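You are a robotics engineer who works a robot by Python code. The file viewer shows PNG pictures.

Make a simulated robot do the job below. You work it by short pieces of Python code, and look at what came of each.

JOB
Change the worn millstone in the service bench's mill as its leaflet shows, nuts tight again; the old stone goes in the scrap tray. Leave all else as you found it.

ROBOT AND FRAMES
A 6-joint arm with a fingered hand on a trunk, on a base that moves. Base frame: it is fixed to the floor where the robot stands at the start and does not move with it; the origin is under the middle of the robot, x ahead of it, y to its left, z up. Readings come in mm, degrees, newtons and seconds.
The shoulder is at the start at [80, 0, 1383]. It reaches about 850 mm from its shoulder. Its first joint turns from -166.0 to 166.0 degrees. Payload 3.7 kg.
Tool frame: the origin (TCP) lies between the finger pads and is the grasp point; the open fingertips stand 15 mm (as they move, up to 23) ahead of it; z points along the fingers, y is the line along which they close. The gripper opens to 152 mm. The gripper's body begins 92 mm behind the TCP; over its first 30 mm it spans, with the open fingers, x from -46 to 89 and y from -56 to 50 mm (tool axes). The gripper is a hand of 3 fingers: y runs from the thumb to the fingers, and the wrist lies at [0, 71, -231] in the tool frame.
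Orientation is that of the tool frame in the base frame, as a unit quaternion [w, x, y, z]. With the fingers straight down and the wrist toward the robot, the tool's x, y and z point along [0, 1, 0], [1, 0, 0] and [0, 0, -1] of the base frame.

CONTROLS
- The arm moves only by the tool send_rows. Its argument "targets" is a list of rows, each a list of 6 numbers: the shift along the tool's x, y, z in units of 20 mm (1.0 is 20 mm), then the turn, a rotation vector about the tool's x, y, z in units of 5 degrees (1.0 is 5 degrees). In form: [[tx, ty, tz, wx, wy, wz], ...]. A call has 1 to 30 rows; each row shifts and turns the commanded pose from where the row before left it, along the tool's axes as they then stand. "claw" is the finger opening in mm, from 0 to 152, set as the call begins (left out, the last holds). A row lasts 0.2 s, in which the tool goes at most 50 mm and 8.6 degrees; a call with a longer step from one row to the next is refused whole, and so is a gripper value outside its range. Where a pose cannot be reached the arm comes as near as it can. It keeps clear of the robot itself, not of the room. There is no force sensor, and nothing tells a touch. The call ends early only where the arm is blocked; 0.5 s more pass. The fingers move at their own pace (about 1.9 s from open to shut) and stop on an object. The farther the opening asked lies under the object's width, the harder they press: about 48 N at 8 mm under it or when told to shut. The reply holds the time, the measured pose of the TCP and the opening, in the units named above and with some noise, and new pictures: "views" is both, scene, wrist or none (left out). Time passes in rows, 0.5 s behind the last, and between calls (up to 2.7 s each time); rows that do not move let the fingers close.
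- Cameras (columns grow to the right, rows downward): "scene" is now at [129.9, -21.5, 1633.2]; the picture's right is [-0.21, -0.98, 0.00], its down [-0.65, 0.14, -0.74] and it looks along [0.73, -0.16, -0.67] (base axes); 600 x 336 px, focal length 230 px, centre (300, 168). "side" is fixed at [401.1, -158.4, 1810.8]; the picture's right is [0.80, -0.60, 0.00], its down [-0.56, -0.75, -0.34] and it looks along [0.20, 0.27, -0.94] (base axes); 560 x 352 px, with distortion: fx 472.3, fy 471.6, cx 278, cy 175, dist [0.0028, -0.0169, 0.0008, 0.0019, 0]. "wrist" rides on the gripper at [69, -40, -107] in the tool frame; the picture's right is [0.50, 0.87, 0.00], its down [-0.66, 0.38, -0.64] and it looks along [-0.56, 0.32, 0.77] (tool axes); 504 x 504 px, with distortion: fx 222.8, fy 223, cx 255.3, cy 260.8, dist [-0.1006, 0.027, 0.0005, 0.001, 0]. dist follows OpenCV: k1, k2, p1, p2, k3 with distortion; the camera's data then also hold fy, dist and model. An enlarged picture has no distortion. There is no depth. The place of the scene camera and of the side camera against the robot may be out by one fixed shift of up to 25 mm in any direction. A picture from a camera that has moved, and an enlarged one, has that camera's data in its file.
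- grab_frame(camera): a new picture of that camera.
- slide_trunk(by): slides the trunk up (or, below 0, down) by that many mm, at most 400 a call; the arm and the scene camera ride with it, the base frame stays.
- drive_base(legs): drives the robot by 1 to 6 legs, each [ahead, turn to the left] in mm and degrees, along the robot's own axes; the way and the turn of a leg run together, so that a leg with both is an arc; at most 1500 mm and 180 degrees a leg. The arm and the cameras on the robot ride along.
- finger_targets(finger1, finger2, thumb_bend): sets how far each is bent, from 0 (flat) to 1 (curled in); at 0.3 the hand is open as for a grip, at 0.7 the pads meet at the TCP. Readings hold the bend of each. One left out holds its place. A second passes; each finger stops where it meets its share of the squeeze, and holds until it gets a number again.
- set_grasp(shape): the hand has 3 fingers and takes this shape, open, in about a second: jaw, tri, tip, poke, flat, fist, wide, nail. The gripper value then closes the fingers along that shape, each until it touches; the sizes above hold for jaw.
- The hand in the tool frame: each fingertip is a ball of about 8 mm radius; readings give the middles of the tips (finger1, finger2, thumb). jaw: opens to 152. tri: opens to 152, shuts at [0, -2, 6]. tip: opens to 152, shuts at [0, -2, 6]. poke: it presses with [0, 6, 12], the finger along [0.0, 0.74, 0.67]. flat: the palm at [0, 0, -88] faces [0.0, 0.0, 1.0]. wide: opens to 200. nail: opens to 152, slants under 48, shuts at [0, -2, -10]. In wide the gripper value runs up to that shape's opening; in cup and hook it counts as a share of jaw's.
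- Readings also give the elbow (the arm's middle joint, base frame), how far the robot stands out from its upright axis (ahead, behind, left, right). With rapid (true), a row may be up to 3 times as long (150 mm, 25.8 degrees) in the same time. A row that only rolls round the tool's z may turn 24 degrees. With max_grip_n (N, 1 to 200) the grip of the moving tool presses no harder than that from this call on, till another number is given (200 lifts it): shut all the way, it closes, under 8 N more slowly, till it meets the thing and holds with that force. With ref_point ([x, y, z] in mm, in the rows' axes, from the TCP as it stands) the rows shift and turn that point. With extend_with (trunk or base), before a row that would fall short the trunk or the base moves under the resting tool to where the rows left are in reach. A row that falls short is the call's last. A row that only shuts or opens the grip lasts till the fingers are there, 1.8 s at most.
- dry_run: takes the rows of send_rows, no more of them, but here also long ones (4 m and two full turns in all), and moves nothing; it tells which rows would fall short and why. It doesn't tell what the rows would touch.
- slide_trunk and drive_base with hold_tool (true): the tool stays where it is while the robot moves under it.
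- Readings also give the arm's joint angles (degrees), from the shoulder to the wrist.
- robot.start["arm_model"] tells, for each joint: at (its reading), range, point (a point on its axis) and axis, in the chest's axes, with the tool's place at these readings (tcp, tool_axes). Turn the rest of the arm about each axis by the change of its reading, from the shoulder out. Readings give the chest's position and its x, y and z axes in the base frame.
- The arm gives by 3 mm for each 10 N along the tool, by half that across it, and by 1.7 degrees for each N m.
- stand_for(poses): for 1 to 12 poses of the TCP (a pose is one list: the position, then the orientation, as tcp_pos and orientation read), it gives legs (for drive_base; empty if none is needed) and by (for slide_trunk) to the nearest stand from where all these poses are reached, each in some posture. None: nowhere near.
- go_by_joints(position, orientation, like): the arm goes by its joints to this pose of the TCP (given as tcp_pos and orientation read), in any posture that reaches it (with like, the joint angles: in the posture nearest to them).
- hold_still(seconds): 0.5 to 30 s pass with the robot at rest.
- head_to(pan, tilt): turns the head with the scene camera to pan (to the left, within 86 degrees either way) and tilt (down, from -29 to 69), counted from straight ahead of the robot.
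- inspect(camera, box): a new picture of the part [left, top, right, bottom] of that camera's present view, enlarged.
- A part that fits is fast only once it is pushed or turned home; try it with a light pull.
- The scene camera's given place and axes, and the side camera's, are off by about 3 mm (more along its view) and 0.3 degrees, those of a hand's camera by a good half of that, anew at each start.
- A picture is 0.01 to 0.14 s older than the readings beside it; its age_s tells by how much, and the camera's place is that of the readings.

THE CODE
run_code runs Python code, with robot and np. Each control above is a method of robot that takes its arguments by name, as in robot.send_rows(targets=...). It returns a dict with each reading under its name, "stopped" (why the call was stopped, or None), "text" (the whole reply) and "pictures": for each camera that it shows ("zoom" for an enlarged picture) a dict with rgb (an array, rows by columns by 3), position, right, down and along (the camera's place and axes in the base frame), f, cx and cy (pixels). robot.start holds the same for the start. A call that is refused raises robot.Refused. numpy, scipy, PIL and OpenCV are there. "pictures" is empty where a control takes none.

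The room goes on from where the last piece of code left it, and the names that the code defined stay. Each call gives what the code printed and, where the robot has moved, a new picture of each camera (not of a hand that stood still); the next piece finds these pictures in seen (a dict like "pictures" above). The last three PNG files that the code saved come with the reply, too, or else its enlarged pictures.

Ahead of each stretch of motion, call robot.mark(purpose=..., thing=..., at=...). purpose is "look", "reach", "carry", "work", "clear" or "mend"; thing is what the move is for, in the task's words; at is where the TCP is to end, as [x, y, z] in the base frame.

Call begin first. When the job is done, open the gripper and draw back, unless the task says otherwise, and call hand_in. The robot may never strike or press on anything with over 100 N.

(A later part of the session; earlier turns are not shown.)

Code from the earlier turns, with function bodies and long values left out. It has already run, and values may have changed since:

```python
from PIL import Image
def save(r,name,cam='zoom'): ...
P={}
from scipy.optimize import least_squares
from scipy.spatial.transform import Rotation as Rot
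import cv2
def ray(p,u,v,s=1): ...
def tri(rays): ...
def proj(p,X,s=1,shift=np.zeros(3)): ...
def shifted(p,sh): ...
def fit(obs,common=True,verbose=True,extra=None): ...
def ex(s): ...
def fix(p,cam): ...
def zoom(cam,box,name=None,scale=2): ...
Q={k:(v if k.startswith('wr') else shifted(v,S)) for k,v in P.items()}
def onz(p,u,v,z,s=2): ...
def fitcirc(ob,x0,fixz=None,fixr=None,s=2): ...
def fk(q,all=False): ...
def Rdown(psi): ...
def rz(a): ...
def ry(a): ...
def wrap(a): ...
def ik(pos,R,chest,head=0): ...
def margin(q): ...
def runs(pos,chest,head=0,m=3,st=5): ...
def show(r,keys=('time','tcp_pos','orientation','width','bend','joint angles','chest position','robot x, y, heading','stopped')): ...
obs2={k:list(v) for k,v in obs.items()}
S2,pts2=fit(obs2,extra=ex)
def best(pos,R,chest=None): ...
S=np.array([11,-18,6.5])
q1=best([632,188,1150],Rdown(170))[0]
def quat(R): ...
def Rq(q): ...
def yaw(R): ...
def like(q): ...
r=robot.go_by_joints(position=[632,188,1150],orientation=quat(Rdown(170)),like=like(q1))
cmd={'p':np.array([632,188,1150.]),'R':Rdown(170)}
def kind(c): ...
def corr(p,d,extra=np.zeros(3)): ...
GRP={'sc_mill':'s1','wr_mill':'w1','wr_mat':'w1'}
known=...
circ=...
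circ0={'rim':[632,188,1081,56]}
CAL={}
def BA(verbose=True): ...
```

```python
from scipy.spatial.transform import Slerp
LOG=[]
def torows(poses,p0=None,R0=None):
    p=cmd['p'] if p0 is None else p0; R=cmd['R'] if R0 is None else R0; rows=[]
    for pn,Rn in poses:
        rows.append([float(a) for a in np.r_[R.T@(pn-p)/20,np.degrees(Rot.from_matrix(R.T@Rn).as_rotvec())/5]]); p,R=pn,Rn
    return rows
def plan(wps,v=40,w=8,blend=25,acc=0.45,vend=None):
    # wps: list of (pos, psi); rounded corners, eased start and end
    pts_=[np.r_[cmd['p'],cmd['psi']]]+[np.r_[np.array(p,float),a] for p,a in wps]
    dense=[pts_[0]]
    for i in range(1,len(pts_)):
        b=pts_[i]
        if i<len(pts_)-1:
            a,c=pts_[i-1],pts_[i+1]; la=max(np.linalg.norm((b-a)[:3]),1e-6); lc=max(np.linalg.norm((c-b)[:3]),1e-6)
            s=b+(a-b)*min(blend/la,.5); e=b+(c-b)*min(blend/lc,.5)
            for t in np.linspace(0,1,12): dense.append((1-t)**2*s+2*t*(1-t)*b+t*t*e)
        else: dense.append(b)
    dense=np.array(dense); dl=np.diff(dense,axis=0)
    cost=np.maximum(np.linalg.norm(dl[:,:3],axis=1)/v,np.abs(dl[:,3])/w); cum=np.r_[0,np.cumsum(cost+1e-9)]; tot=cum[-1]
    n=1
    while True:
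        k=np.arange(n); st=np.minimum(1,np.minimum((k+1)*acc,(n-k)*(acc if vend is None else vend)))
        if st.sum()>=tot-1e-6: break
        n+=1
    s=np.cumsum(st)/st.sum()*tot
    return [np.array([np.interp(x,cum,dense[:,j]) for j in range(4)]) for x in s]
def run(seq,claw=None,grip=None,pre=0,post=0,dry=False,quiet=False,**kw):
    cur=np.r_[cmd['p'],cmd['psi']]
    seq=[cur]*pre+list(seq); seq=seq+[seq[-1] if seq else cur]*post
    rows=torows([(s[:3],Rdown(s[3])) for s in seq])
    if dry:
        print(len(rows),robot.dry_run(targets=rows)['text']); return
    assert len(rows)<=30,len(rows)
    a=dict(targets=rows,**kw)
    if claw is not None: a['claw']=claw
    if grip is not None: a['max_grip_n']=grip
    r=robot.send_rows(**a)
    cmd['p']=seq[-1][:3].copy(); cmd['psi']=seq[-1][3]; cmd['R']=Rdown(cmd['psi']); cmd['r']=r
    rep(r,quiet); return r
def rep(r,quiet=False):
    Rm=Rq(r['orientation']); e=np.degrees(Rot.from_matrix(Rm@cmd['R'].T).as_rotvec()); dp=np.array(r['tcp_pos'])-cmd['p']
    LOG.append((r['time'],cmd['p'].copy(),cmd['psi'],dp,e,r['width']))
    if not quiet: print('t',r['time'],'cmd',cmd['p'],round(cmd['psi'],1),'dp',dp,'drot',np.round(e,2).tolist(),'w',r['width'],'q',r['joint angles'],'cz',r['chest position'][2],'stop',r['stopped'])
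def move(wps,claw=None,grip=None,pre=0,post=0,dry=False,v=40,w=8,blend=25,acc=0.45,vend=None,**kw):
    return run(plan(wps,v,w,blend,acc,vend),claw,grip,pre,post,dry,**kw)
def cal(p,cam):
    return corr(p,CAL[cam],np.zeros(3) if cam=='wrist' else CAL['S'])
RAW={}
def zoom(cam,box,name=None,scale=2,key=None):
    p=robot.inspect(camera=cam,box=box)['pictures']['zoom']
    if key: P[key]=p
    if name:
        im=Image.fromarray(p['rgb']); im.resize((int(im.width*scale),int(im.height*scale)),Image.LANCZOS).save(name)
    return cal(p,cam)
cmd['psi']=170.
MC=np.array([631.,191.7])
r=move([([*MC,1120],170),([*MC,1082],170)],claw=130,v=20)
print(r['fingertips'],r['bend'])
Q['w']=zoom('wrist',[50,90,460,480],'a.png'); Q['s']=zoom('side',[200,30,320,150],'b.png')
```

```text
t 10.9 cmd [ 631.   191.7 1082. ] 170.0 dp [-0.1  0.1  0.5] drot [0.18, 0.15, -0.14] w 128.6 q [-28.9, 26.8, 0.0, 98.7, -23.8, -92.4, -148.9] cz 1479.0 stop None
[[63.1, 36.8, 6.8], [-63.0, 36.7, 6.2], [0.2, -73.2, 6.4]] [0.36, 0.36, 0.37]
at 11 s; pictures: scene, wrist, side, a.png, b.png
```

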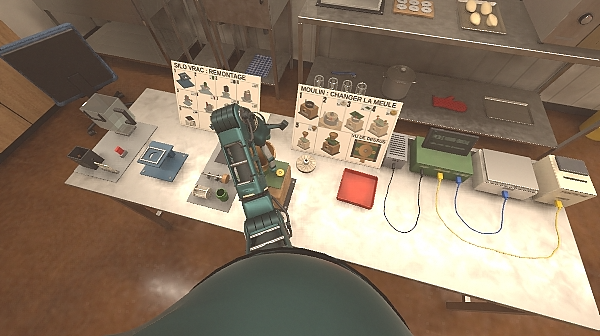

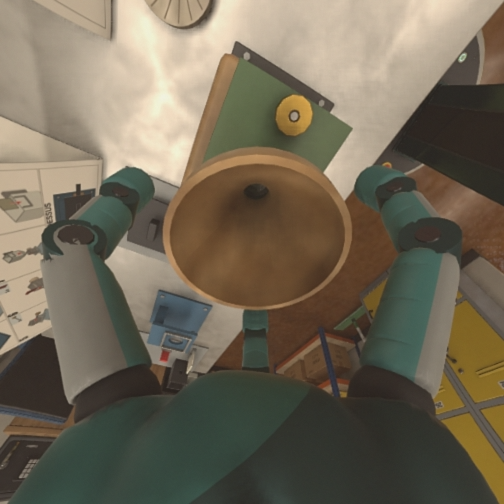

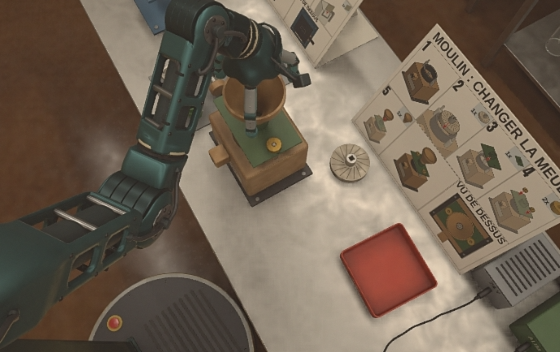

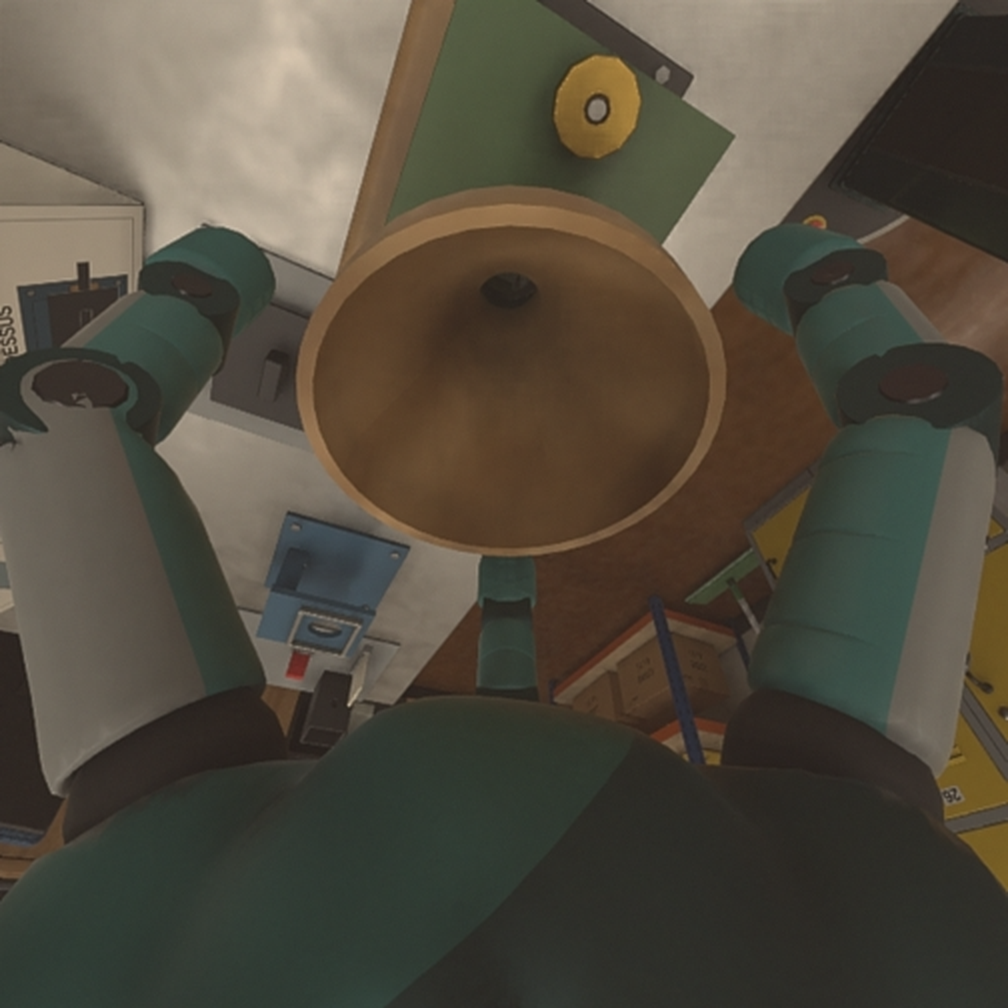

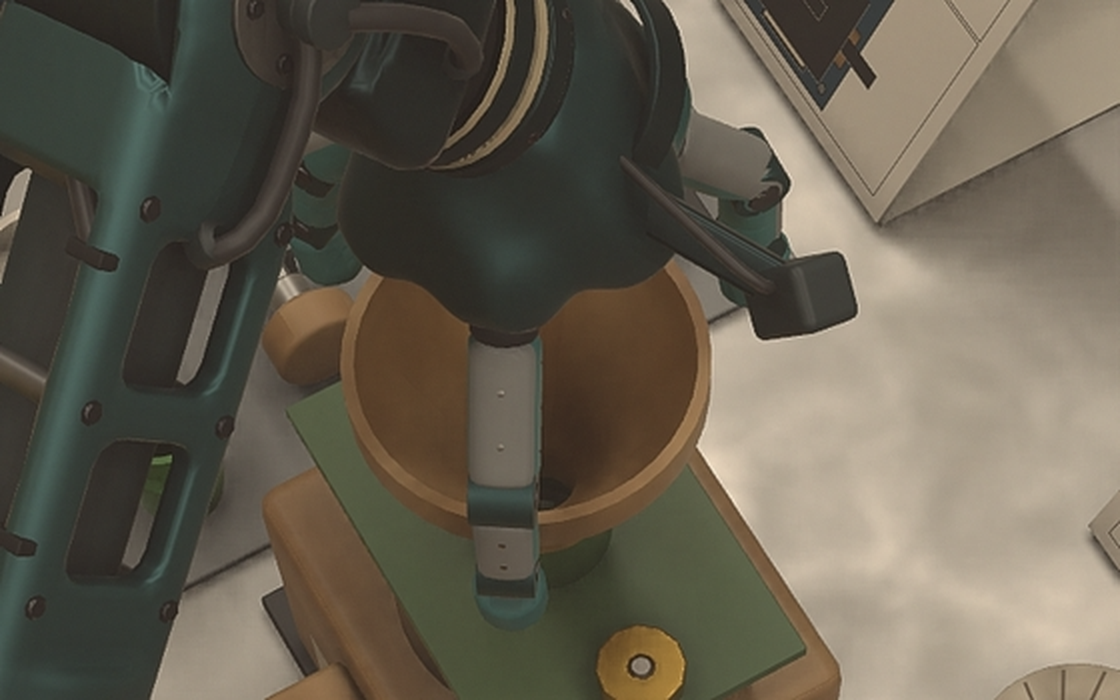

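```python
L=[(297,375),(510,203),(727,375),(510,555),(380,523),(640,523)]
print(fitcirc([(Q['w'],L)],[631,191,1084,56],fixr=56.2), fitcirc([(Q['w'],L)],[631,191,1084,56],fixz=1084.4))
print(onz(Q['w'],597,109,987.4))
r=run([],claw=98,grip=18,pre=3); print(r['fingertips'],r['bend'])
```

```text
(array([ 630.6,  191.9, 1083.1,   56.2]), np.float64(0.5123098425827993)) (array([ 630.9,  191. , 1084.4,   55.5]), np.float64(0.5059324114987584))
[623.7 123.9 987.4]
t 12.2 cmd [ 631.   191.7 1082. ] 170.0 dp [-0.7 -0.3 -0.7] drot [0.1, 0.24, -0.39] w 105.3 q [-29.1, 26.6, 0.0, 98.8, -24.0, -92.5, -148.7] cz 1479.0 stop None
[[52.8, 31.2, 5.9], [-51.9, 30.0, 6.4], [0.6, -61.0, 7.0]] [0.42, 0.43, 0.43]
at 12 s; pictures: scene, wrist, side
```

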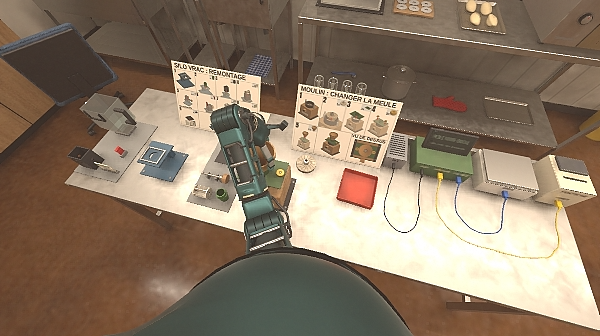

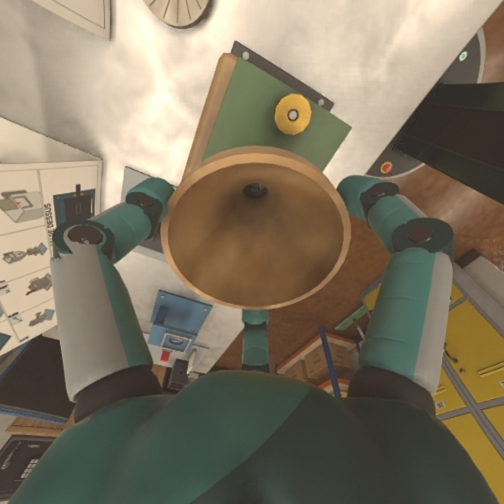

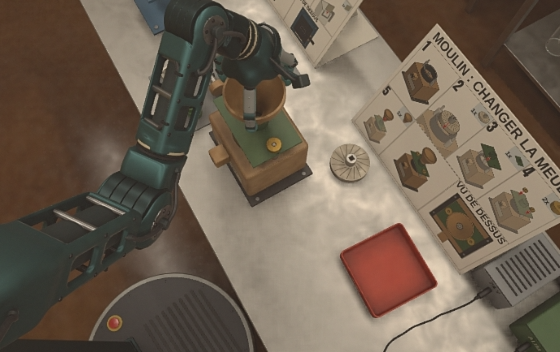

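```python
Q['hop_seat']=zoom('wrist',[140,80,380,320])
robot.mark(purpose='carry',thing='hopper of the mill',at=[490,-240,910])
r=move([([*MC,1094],170)],v=5); print(r['fingertips'])
Q['w']=zoom('wrist',[140,80,380,320],'a.png'); Q['s']=zoom('side',[200,60,320,170],'b.png')
```

```text
t 13.3 cmd [ 631.   191.7 1094. ] 170.0 dp [ 0.7 -0.9 -0.3] drot [0.18, 0.15, -0.14] w 104.4 q [-28.9, 27.7, 0.0, 100.2, -23.9, -94.5, -149.9] cz 1479.0 stop None
[[52.7, 29.7, 5.5], [-51.9, 30.0, 6.4], [0.6, -61.0, 7.0]]
at 13 s; pictures: scene, wrist, side, a.png, b.png
```

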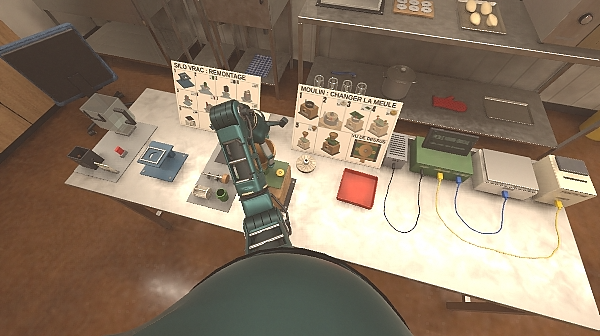

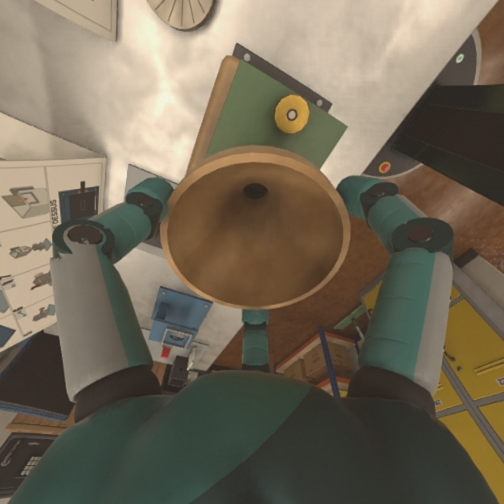

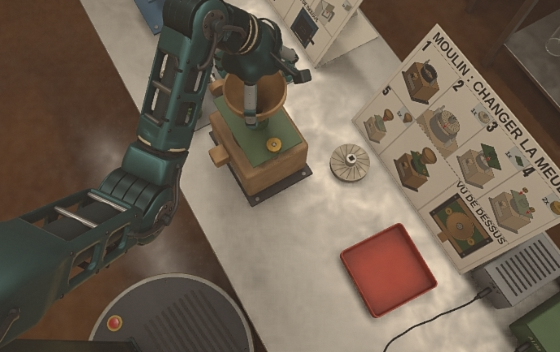

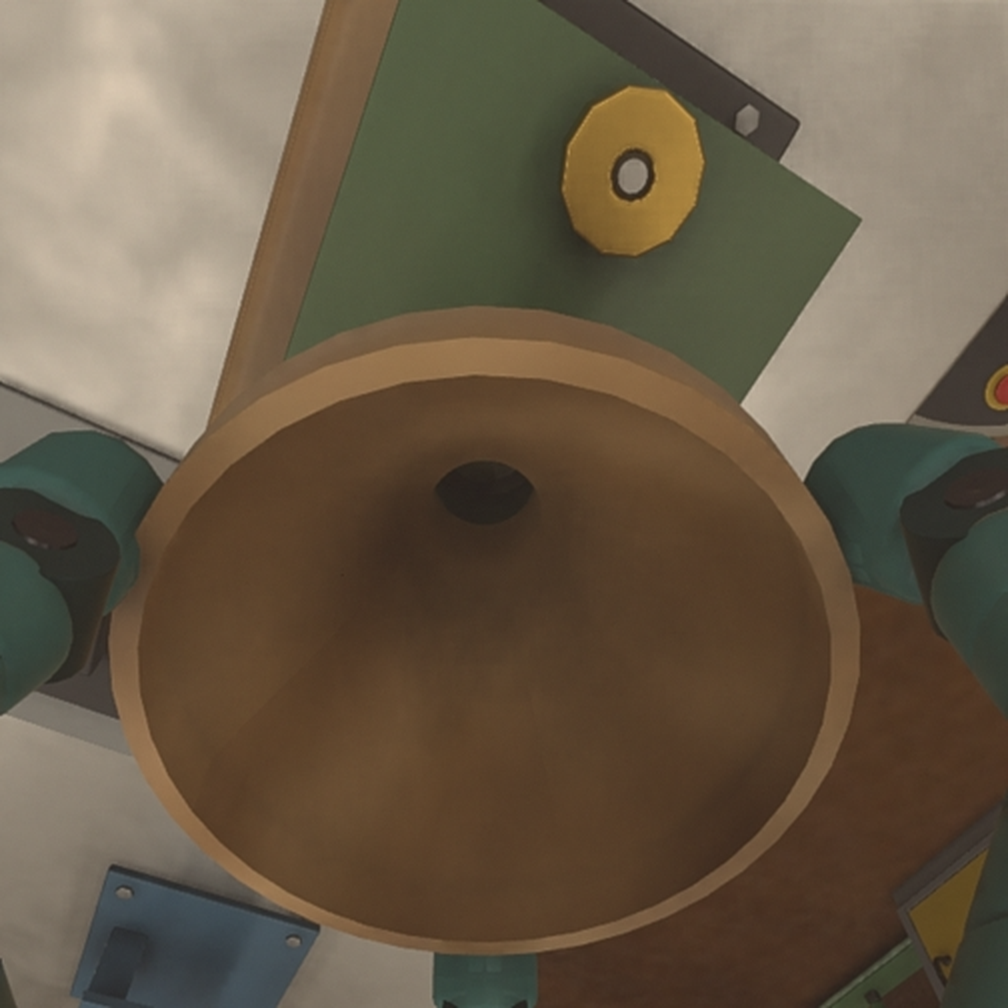

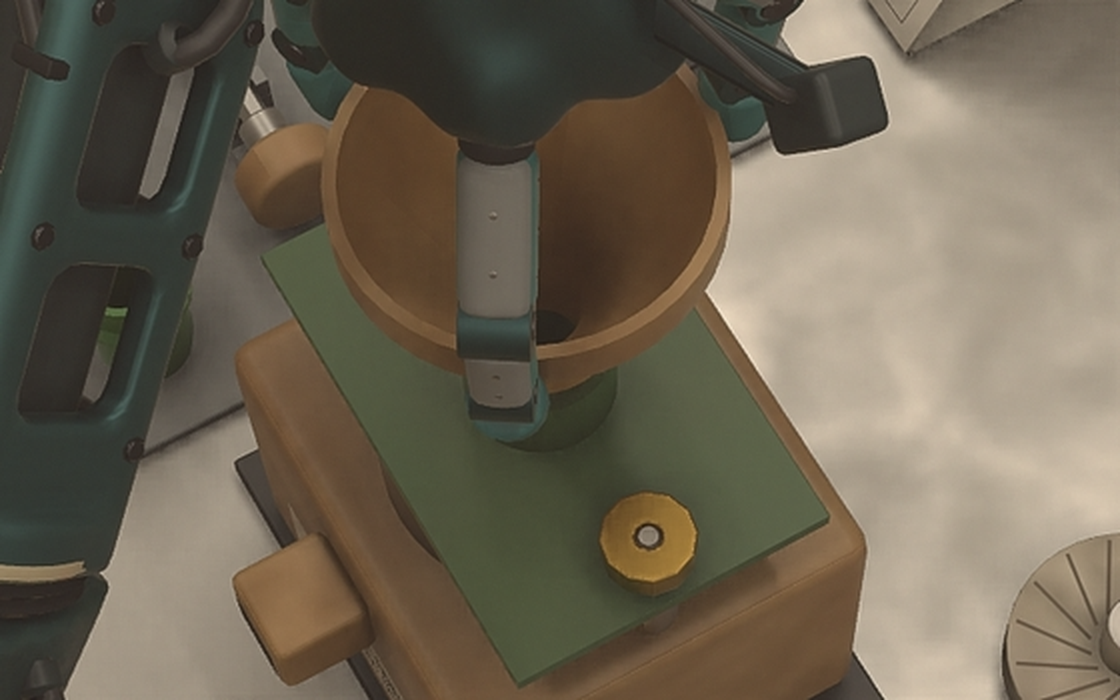

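```python
r=move([([*MC,1136],170),([620,150,1140],160)],v=25,blend=12)
Q['s']=zoom('side',[225,60,320,160],'a.png'); Q['c']=zoom('scene',[235,120,325,200],'b.png')
```

```text
t 14.8 cmd [ 620.  150. 1140.] 160.0 dp [-0.6 -1.2  0.2] drot [-0.07, 0.09, -0.04] w 104.2 q [-25.8, 29.3, 0.0, 109.1, -28.8, -106.2, -150.3] cz 1479.0 stop None
at 15 s; pictures: scene, wrist, side, a.png, b.png
```

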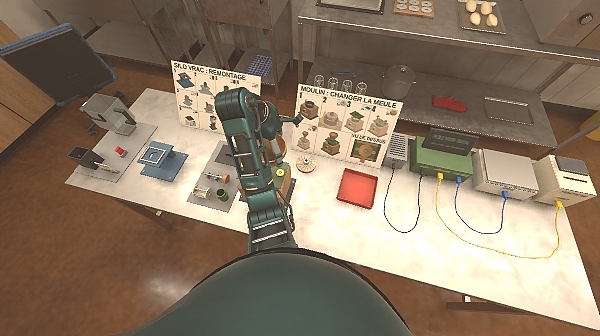

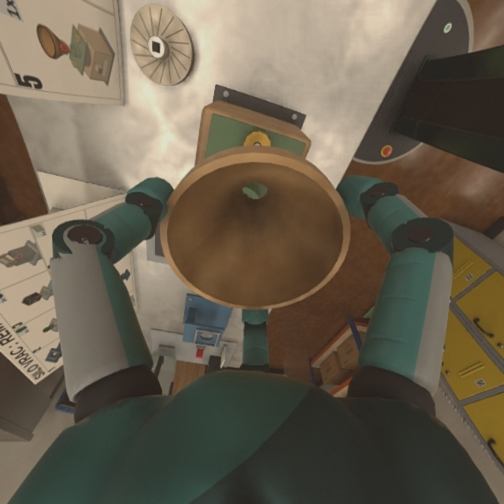

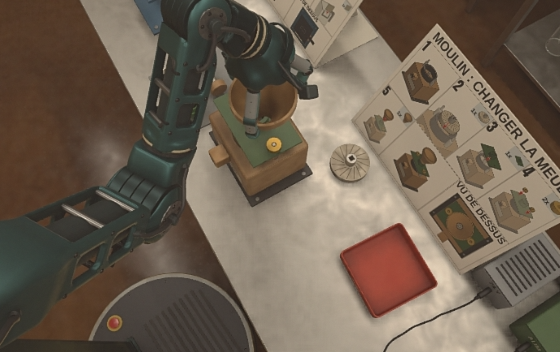

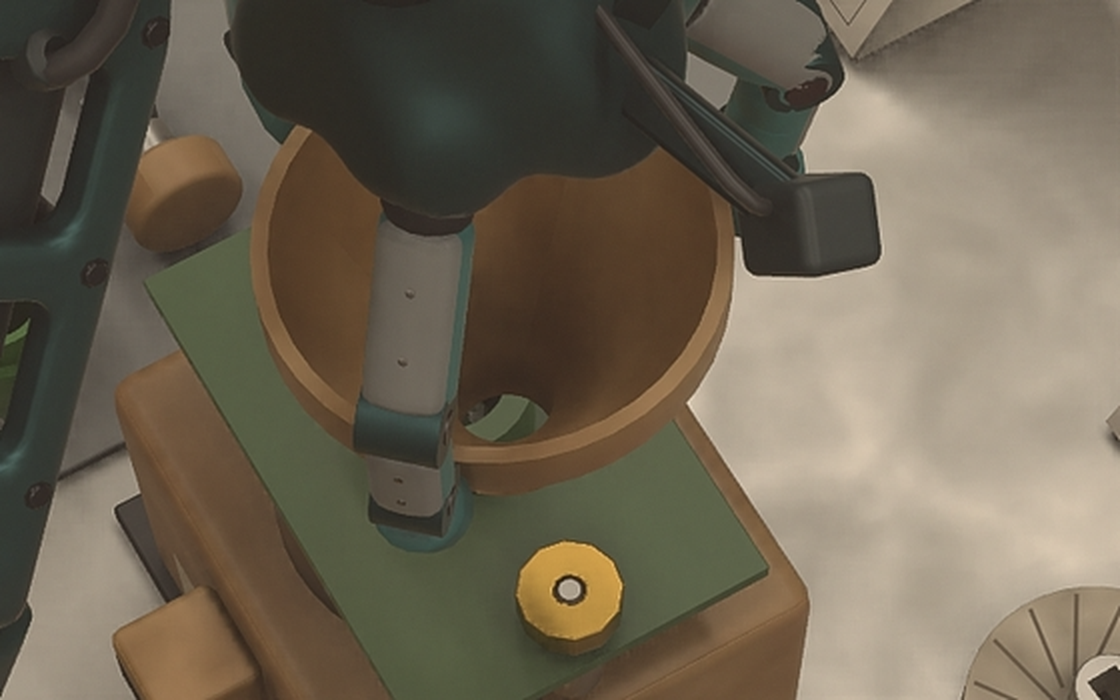

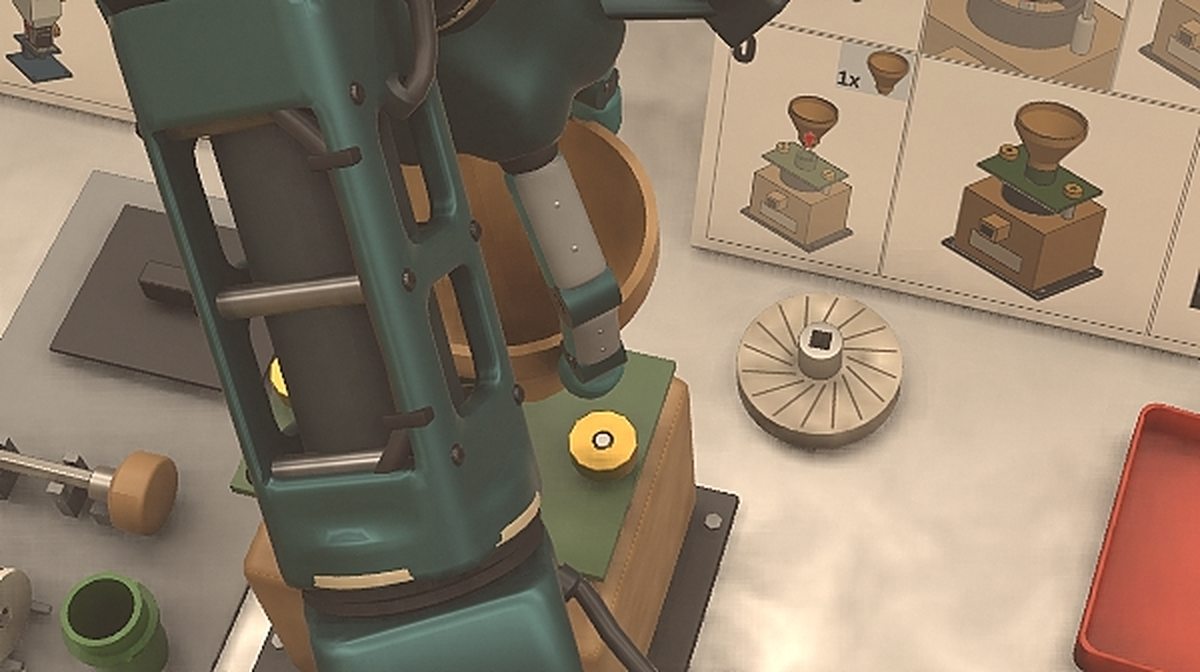

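```python
Q['w']=zoom('wrist',[225,160,285,220],'a.png'); Q['s2']=zoom('side',[255,110,290,140],'b.png')
Q['wr_st']=zoom('wrist',[115,0,210,95],'c.png',key='wr4')
```

```text
at 15 s; pictures: a.png, b.png, c.png
```

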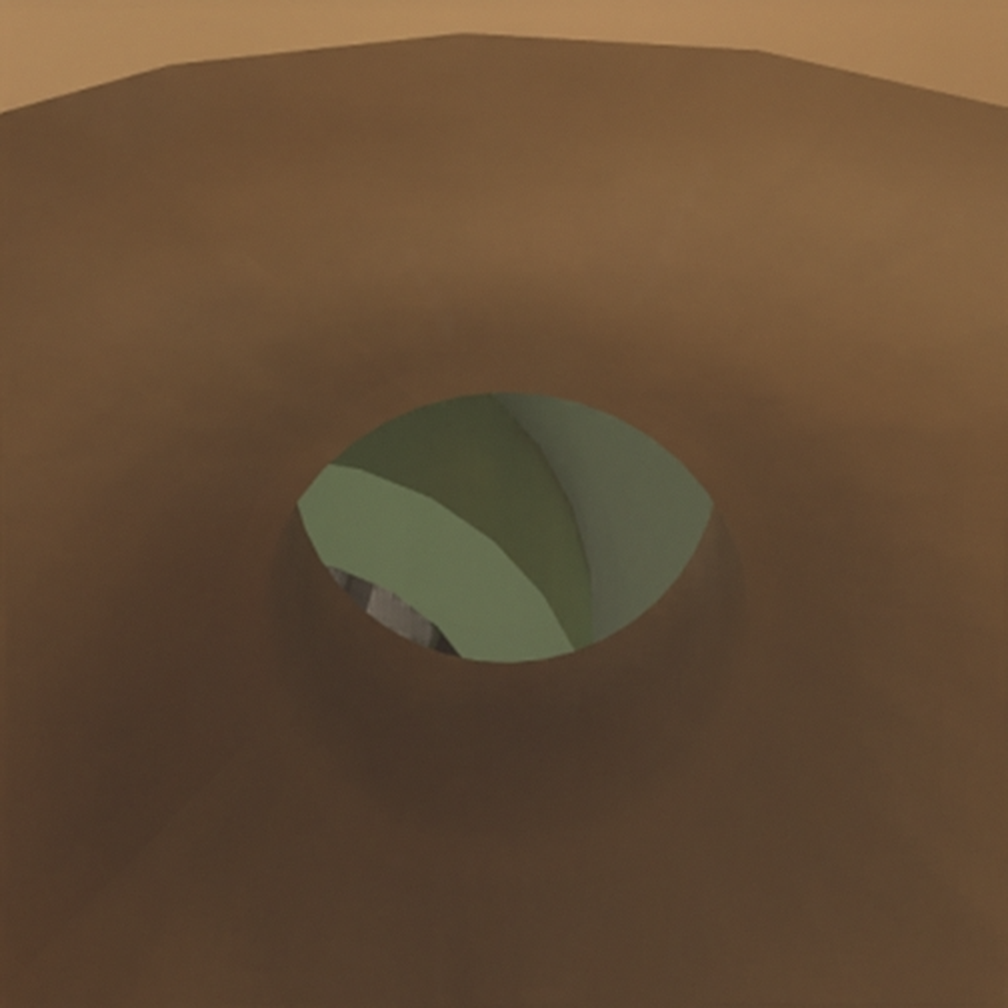

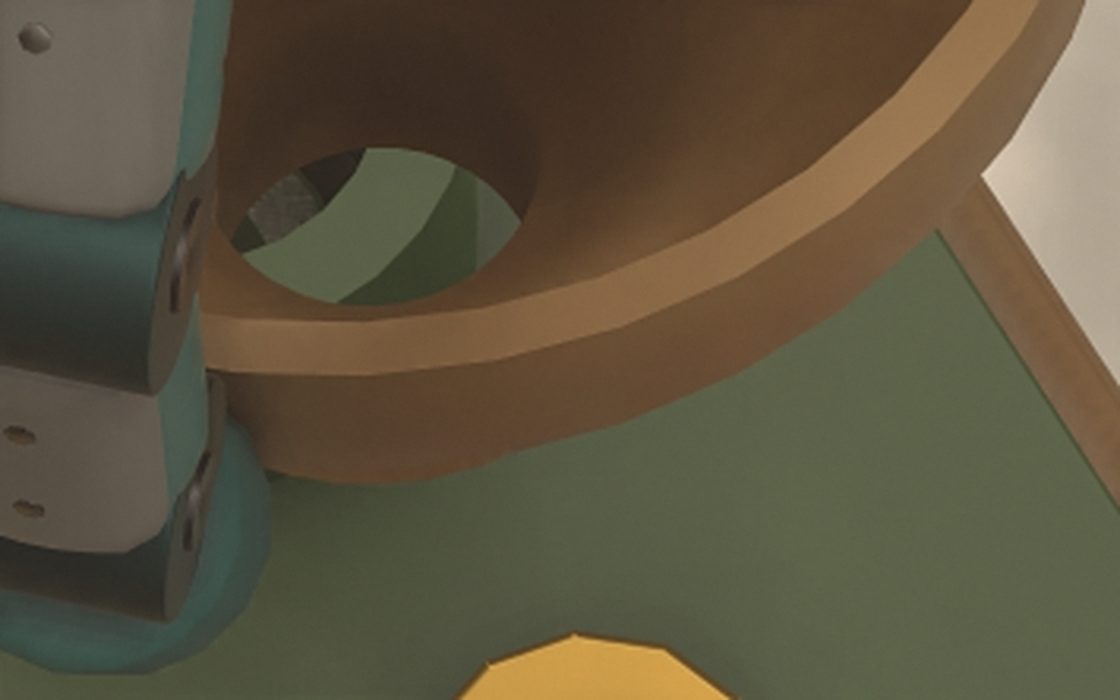

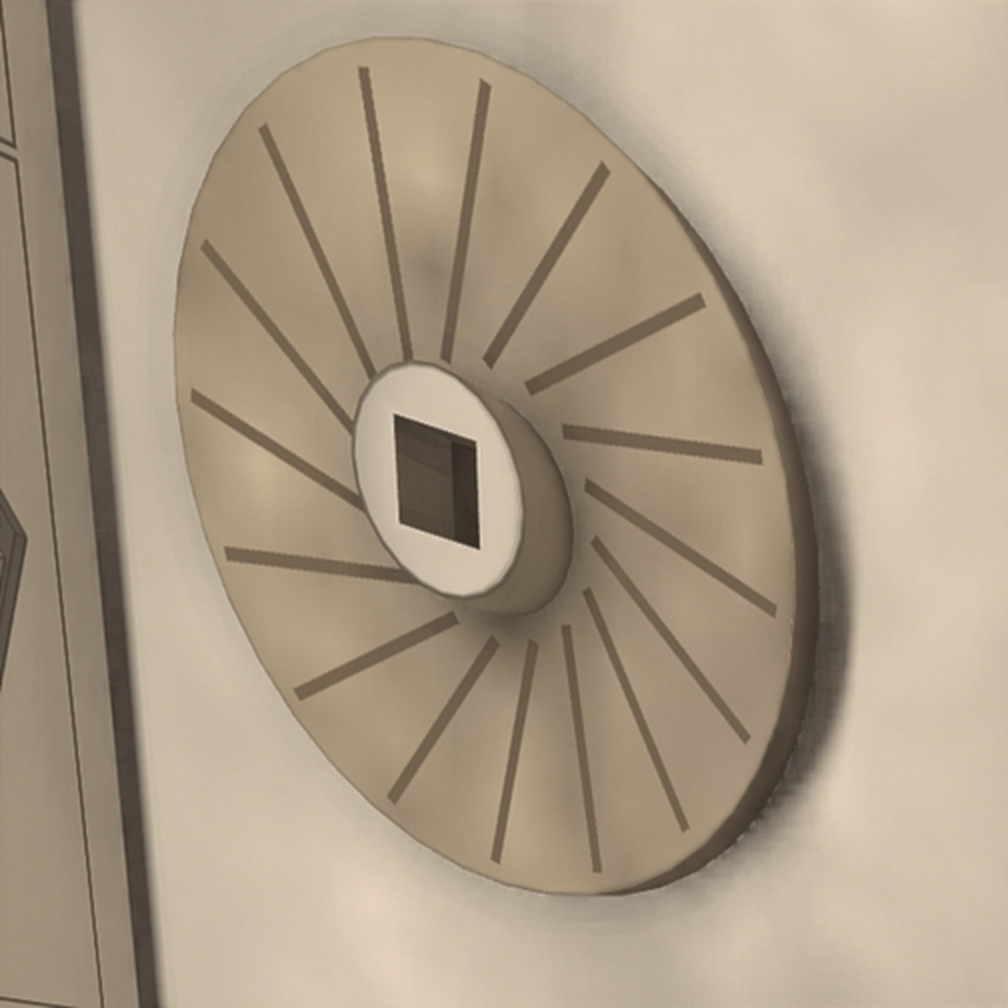

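```python
print('bottom',fitcirc([(Q['w'],[(298,503),(325,563),(400,635),(505,662),(610,635),(680,570),(712,507)]),(Q['s2'],[(232,240),(290,175),(395,147),(475,173),(522,218)])],[620,150,1040,12]))
print('top',fitcirc([(Q['w'],[(300,500),(335,460),(410,412),(505,392),(600,412),(680,462),(710,503)]),(Q['s2'],[(235,245),(290,290),(365,305),(460,285),(520,222)])],[620,150,1060,12]))
obs2['hub'].append(('wr4',438,480))
pts=BA(False); print(pts['hub'],pts['studR'],pts['m_nr'],CAL['S'])
sq=np.array([onz(Q['wr_st'],u,v,pts['hub'][2]) for u,v in [(394,414),(476,442),(480,549),(400,522)]])
print(sq,[ (round(np.linalg.norm(sq[i]-sq[i-1]),1), round(np.degrees(np.arctan2(*(sq[i]-sq[i-1])[[1,0]])),1)) for i in range(4)])
move([([590,40,1140],150),([490,-240,1000],118),([490,-240,940],118)],dry=True)
```

```text
bottom (array([ 621.2,  147.7, 1044.3,   12.4]), np.float64(0.11957897990503635))
top (array([ 621.2,  148.4, 1065.7,   12.5]), np.float64(0.18147872655672478))
[778.9  46.6 840.5] [623.2 123.9 987.5] [506.8 332.8 802.2] [ 13.1 -13.2   6.4]
[[783.5  41.1 840.5]
 [772.5  41.9 840.5]
 [773.3  52.8 840.5]
 [784.2  52.  840.5]] [(np.float64(10.9), np.float64(-94.1)), (np.float64(11.0), np.float64(175.7)), (np.float64(10.9), np.float64(85.9)), (np.float64(11.0), np.float64(-4.5))]
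14 every row is in reach
fingertips at the last pose, as now bent (base frame): [[429.0, -238.0, 934.0], [522.0, -189.0, 934.0], [519.0, -294.0, 933.0]]
at 15 s; pictures: scene, wrist, side
```

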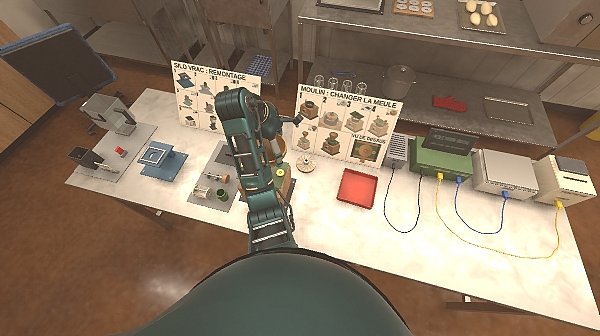

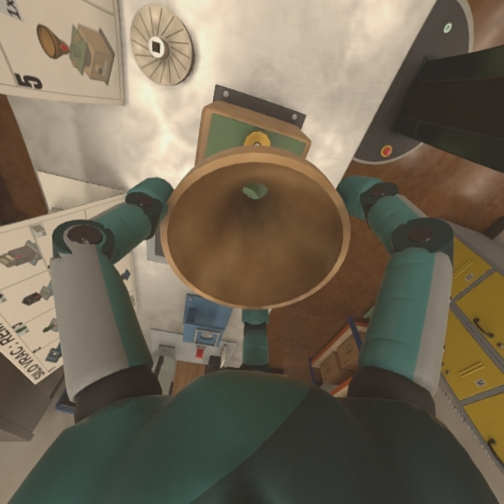

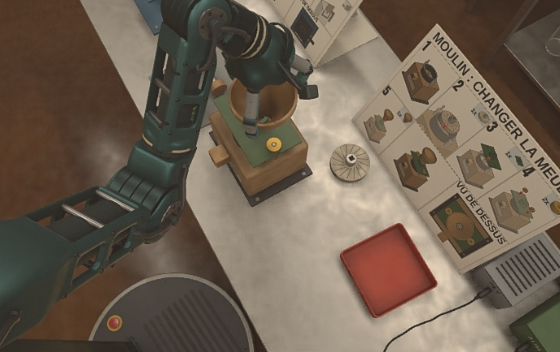

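```python
HP=np.array([495.,-235.])
robot.mark(purpose='carry',thing='hopper of the mill',at=[495,-235,896])
r=move([([590,40,1135],150),([*HP,985],118),([*HP,906],118)],blend=50,vend=0.25)
Q['s']=zoom('scene',[300,180,420,280],'a.png'); Q['w']=zoom('wrist',[225,160,285,220],'b.png')
```

```text
t 18.2 cmd [ 495. -235.  906.] 118.0 dp [ 0.5 -1.2  0. ] drot [-0.06, 0.22, 0.02] w 104.1 q [33.2, 3.1, 0.0, 93.8, -20.5, -62.3, -147.3] cz 1479.0 stop None
at 18 s; pictures: scene, wrist, side, a.png, b.png
```

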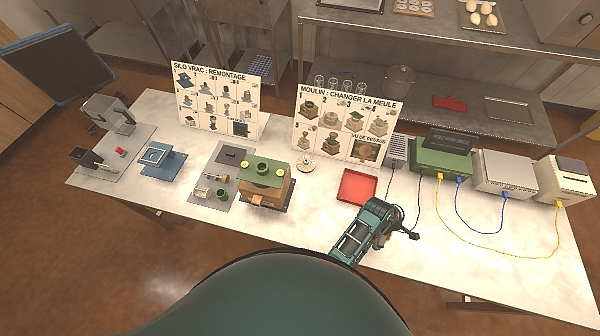

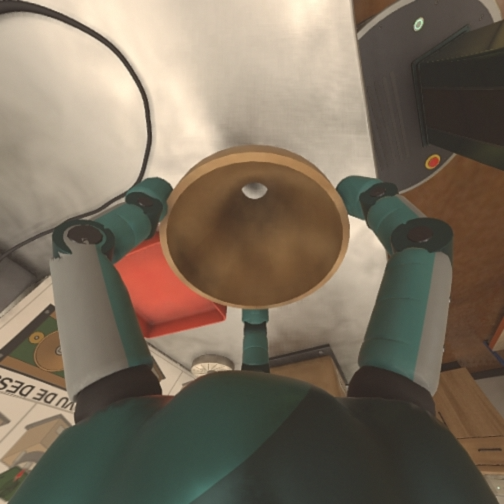

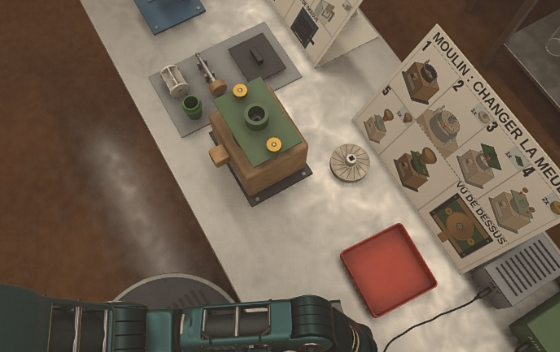

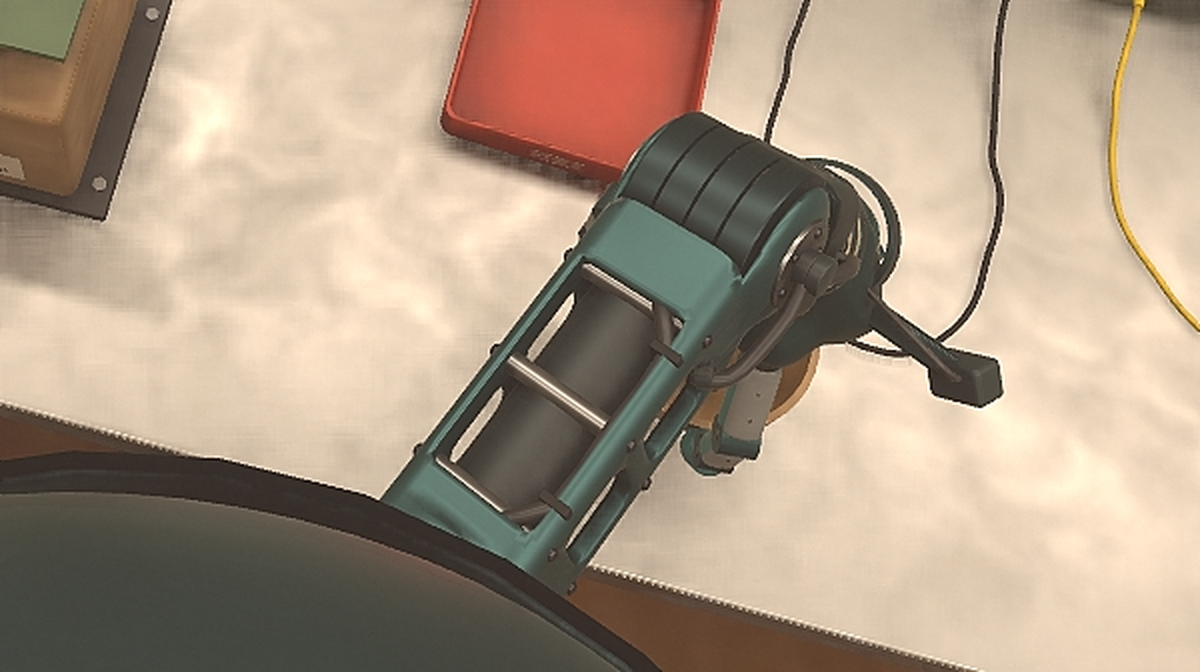

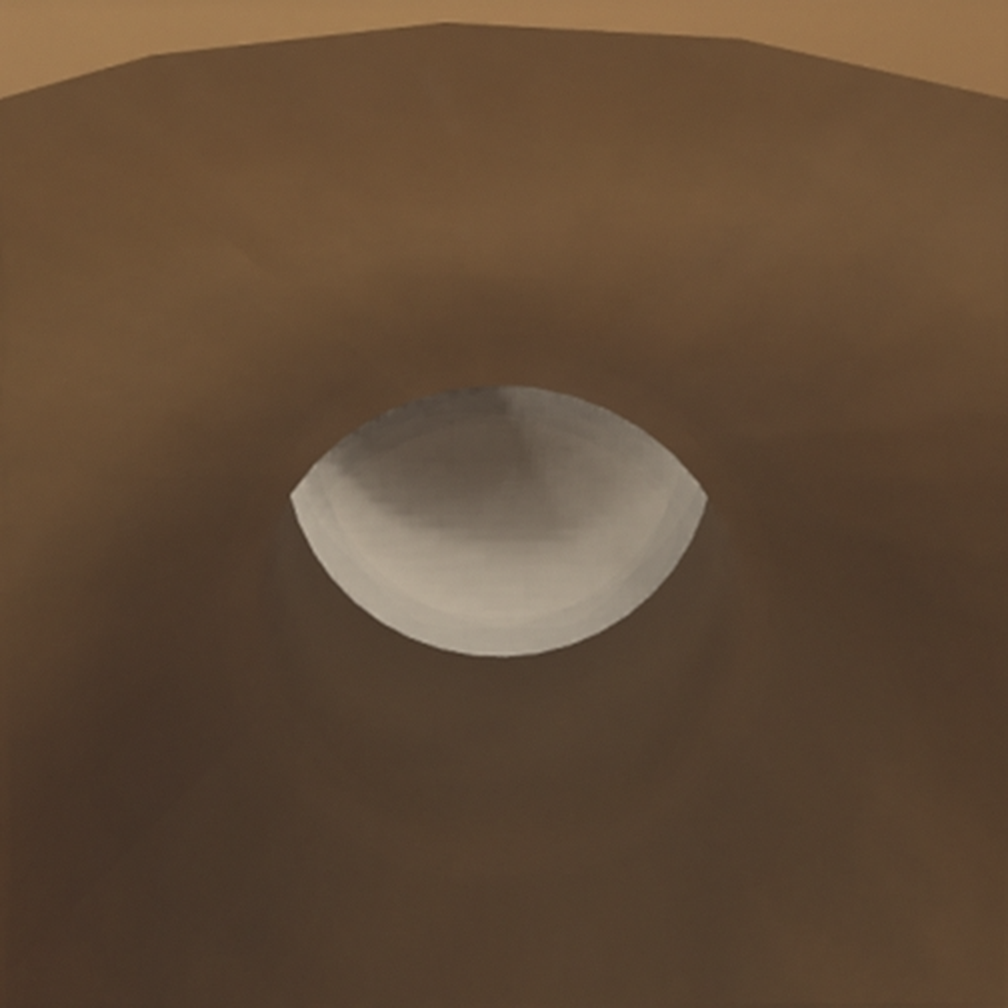

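```python
def flow(p0,p1,box=None):
    a=cv2.cvtColor(p0['rgb'],cv2.COLOR_RGB2GRAY).astype(np.float32);b=cv2.cvtColor(p1['rgb'],cv2.COLOR_RGB2GRAY).astype(np.float32)
    if box: a=a[box[1]:box[3],box[0]:box[2]];b=b[box[1]:box[3],box[0]:box[2]]
    return cv2.phaseCorrelate(a,b,cv2.createHanningWindow(a.shape[::-1],cv2.CV_32F))
w0=zoom('wrist',[225,130,285,190])
r=move([([*HP,895],118)],v=4); print(r['fingertips'])
w1=zoom('wrist',[225,130,285,190]); print(flow(w0,w1))
Q['w']=zoom('wrist',[225,160,285,220],'a.png')
Q['sd5']=zoom('side',[205,70,315,175],'b.png',key='sd5'); Q['sc5']=zoom('scene',[228,148,300,195],'c.png',key='sc5')
```

```text
t 19.7 cmd [ 495. -235.  895.] 118.0 dp [0.2 0.4 1.1] drot [-0.03, 0.11, 0.02] w 104.1 q [33.2, 3.0, 0.0, 92.0, -21.0, -60.3, -146.5] cz 1479.0 stop None
[[52.7, 29.7, 5.5], [-51.9, 30.0, 6.4], [0.6, -61.0, 7.0]]
((-0.08493776049522239, 0.62434429278332), 0.3972312888363376)
at 20 s; pictures: scene, wrist, side, a.png, b.png, c.png
```

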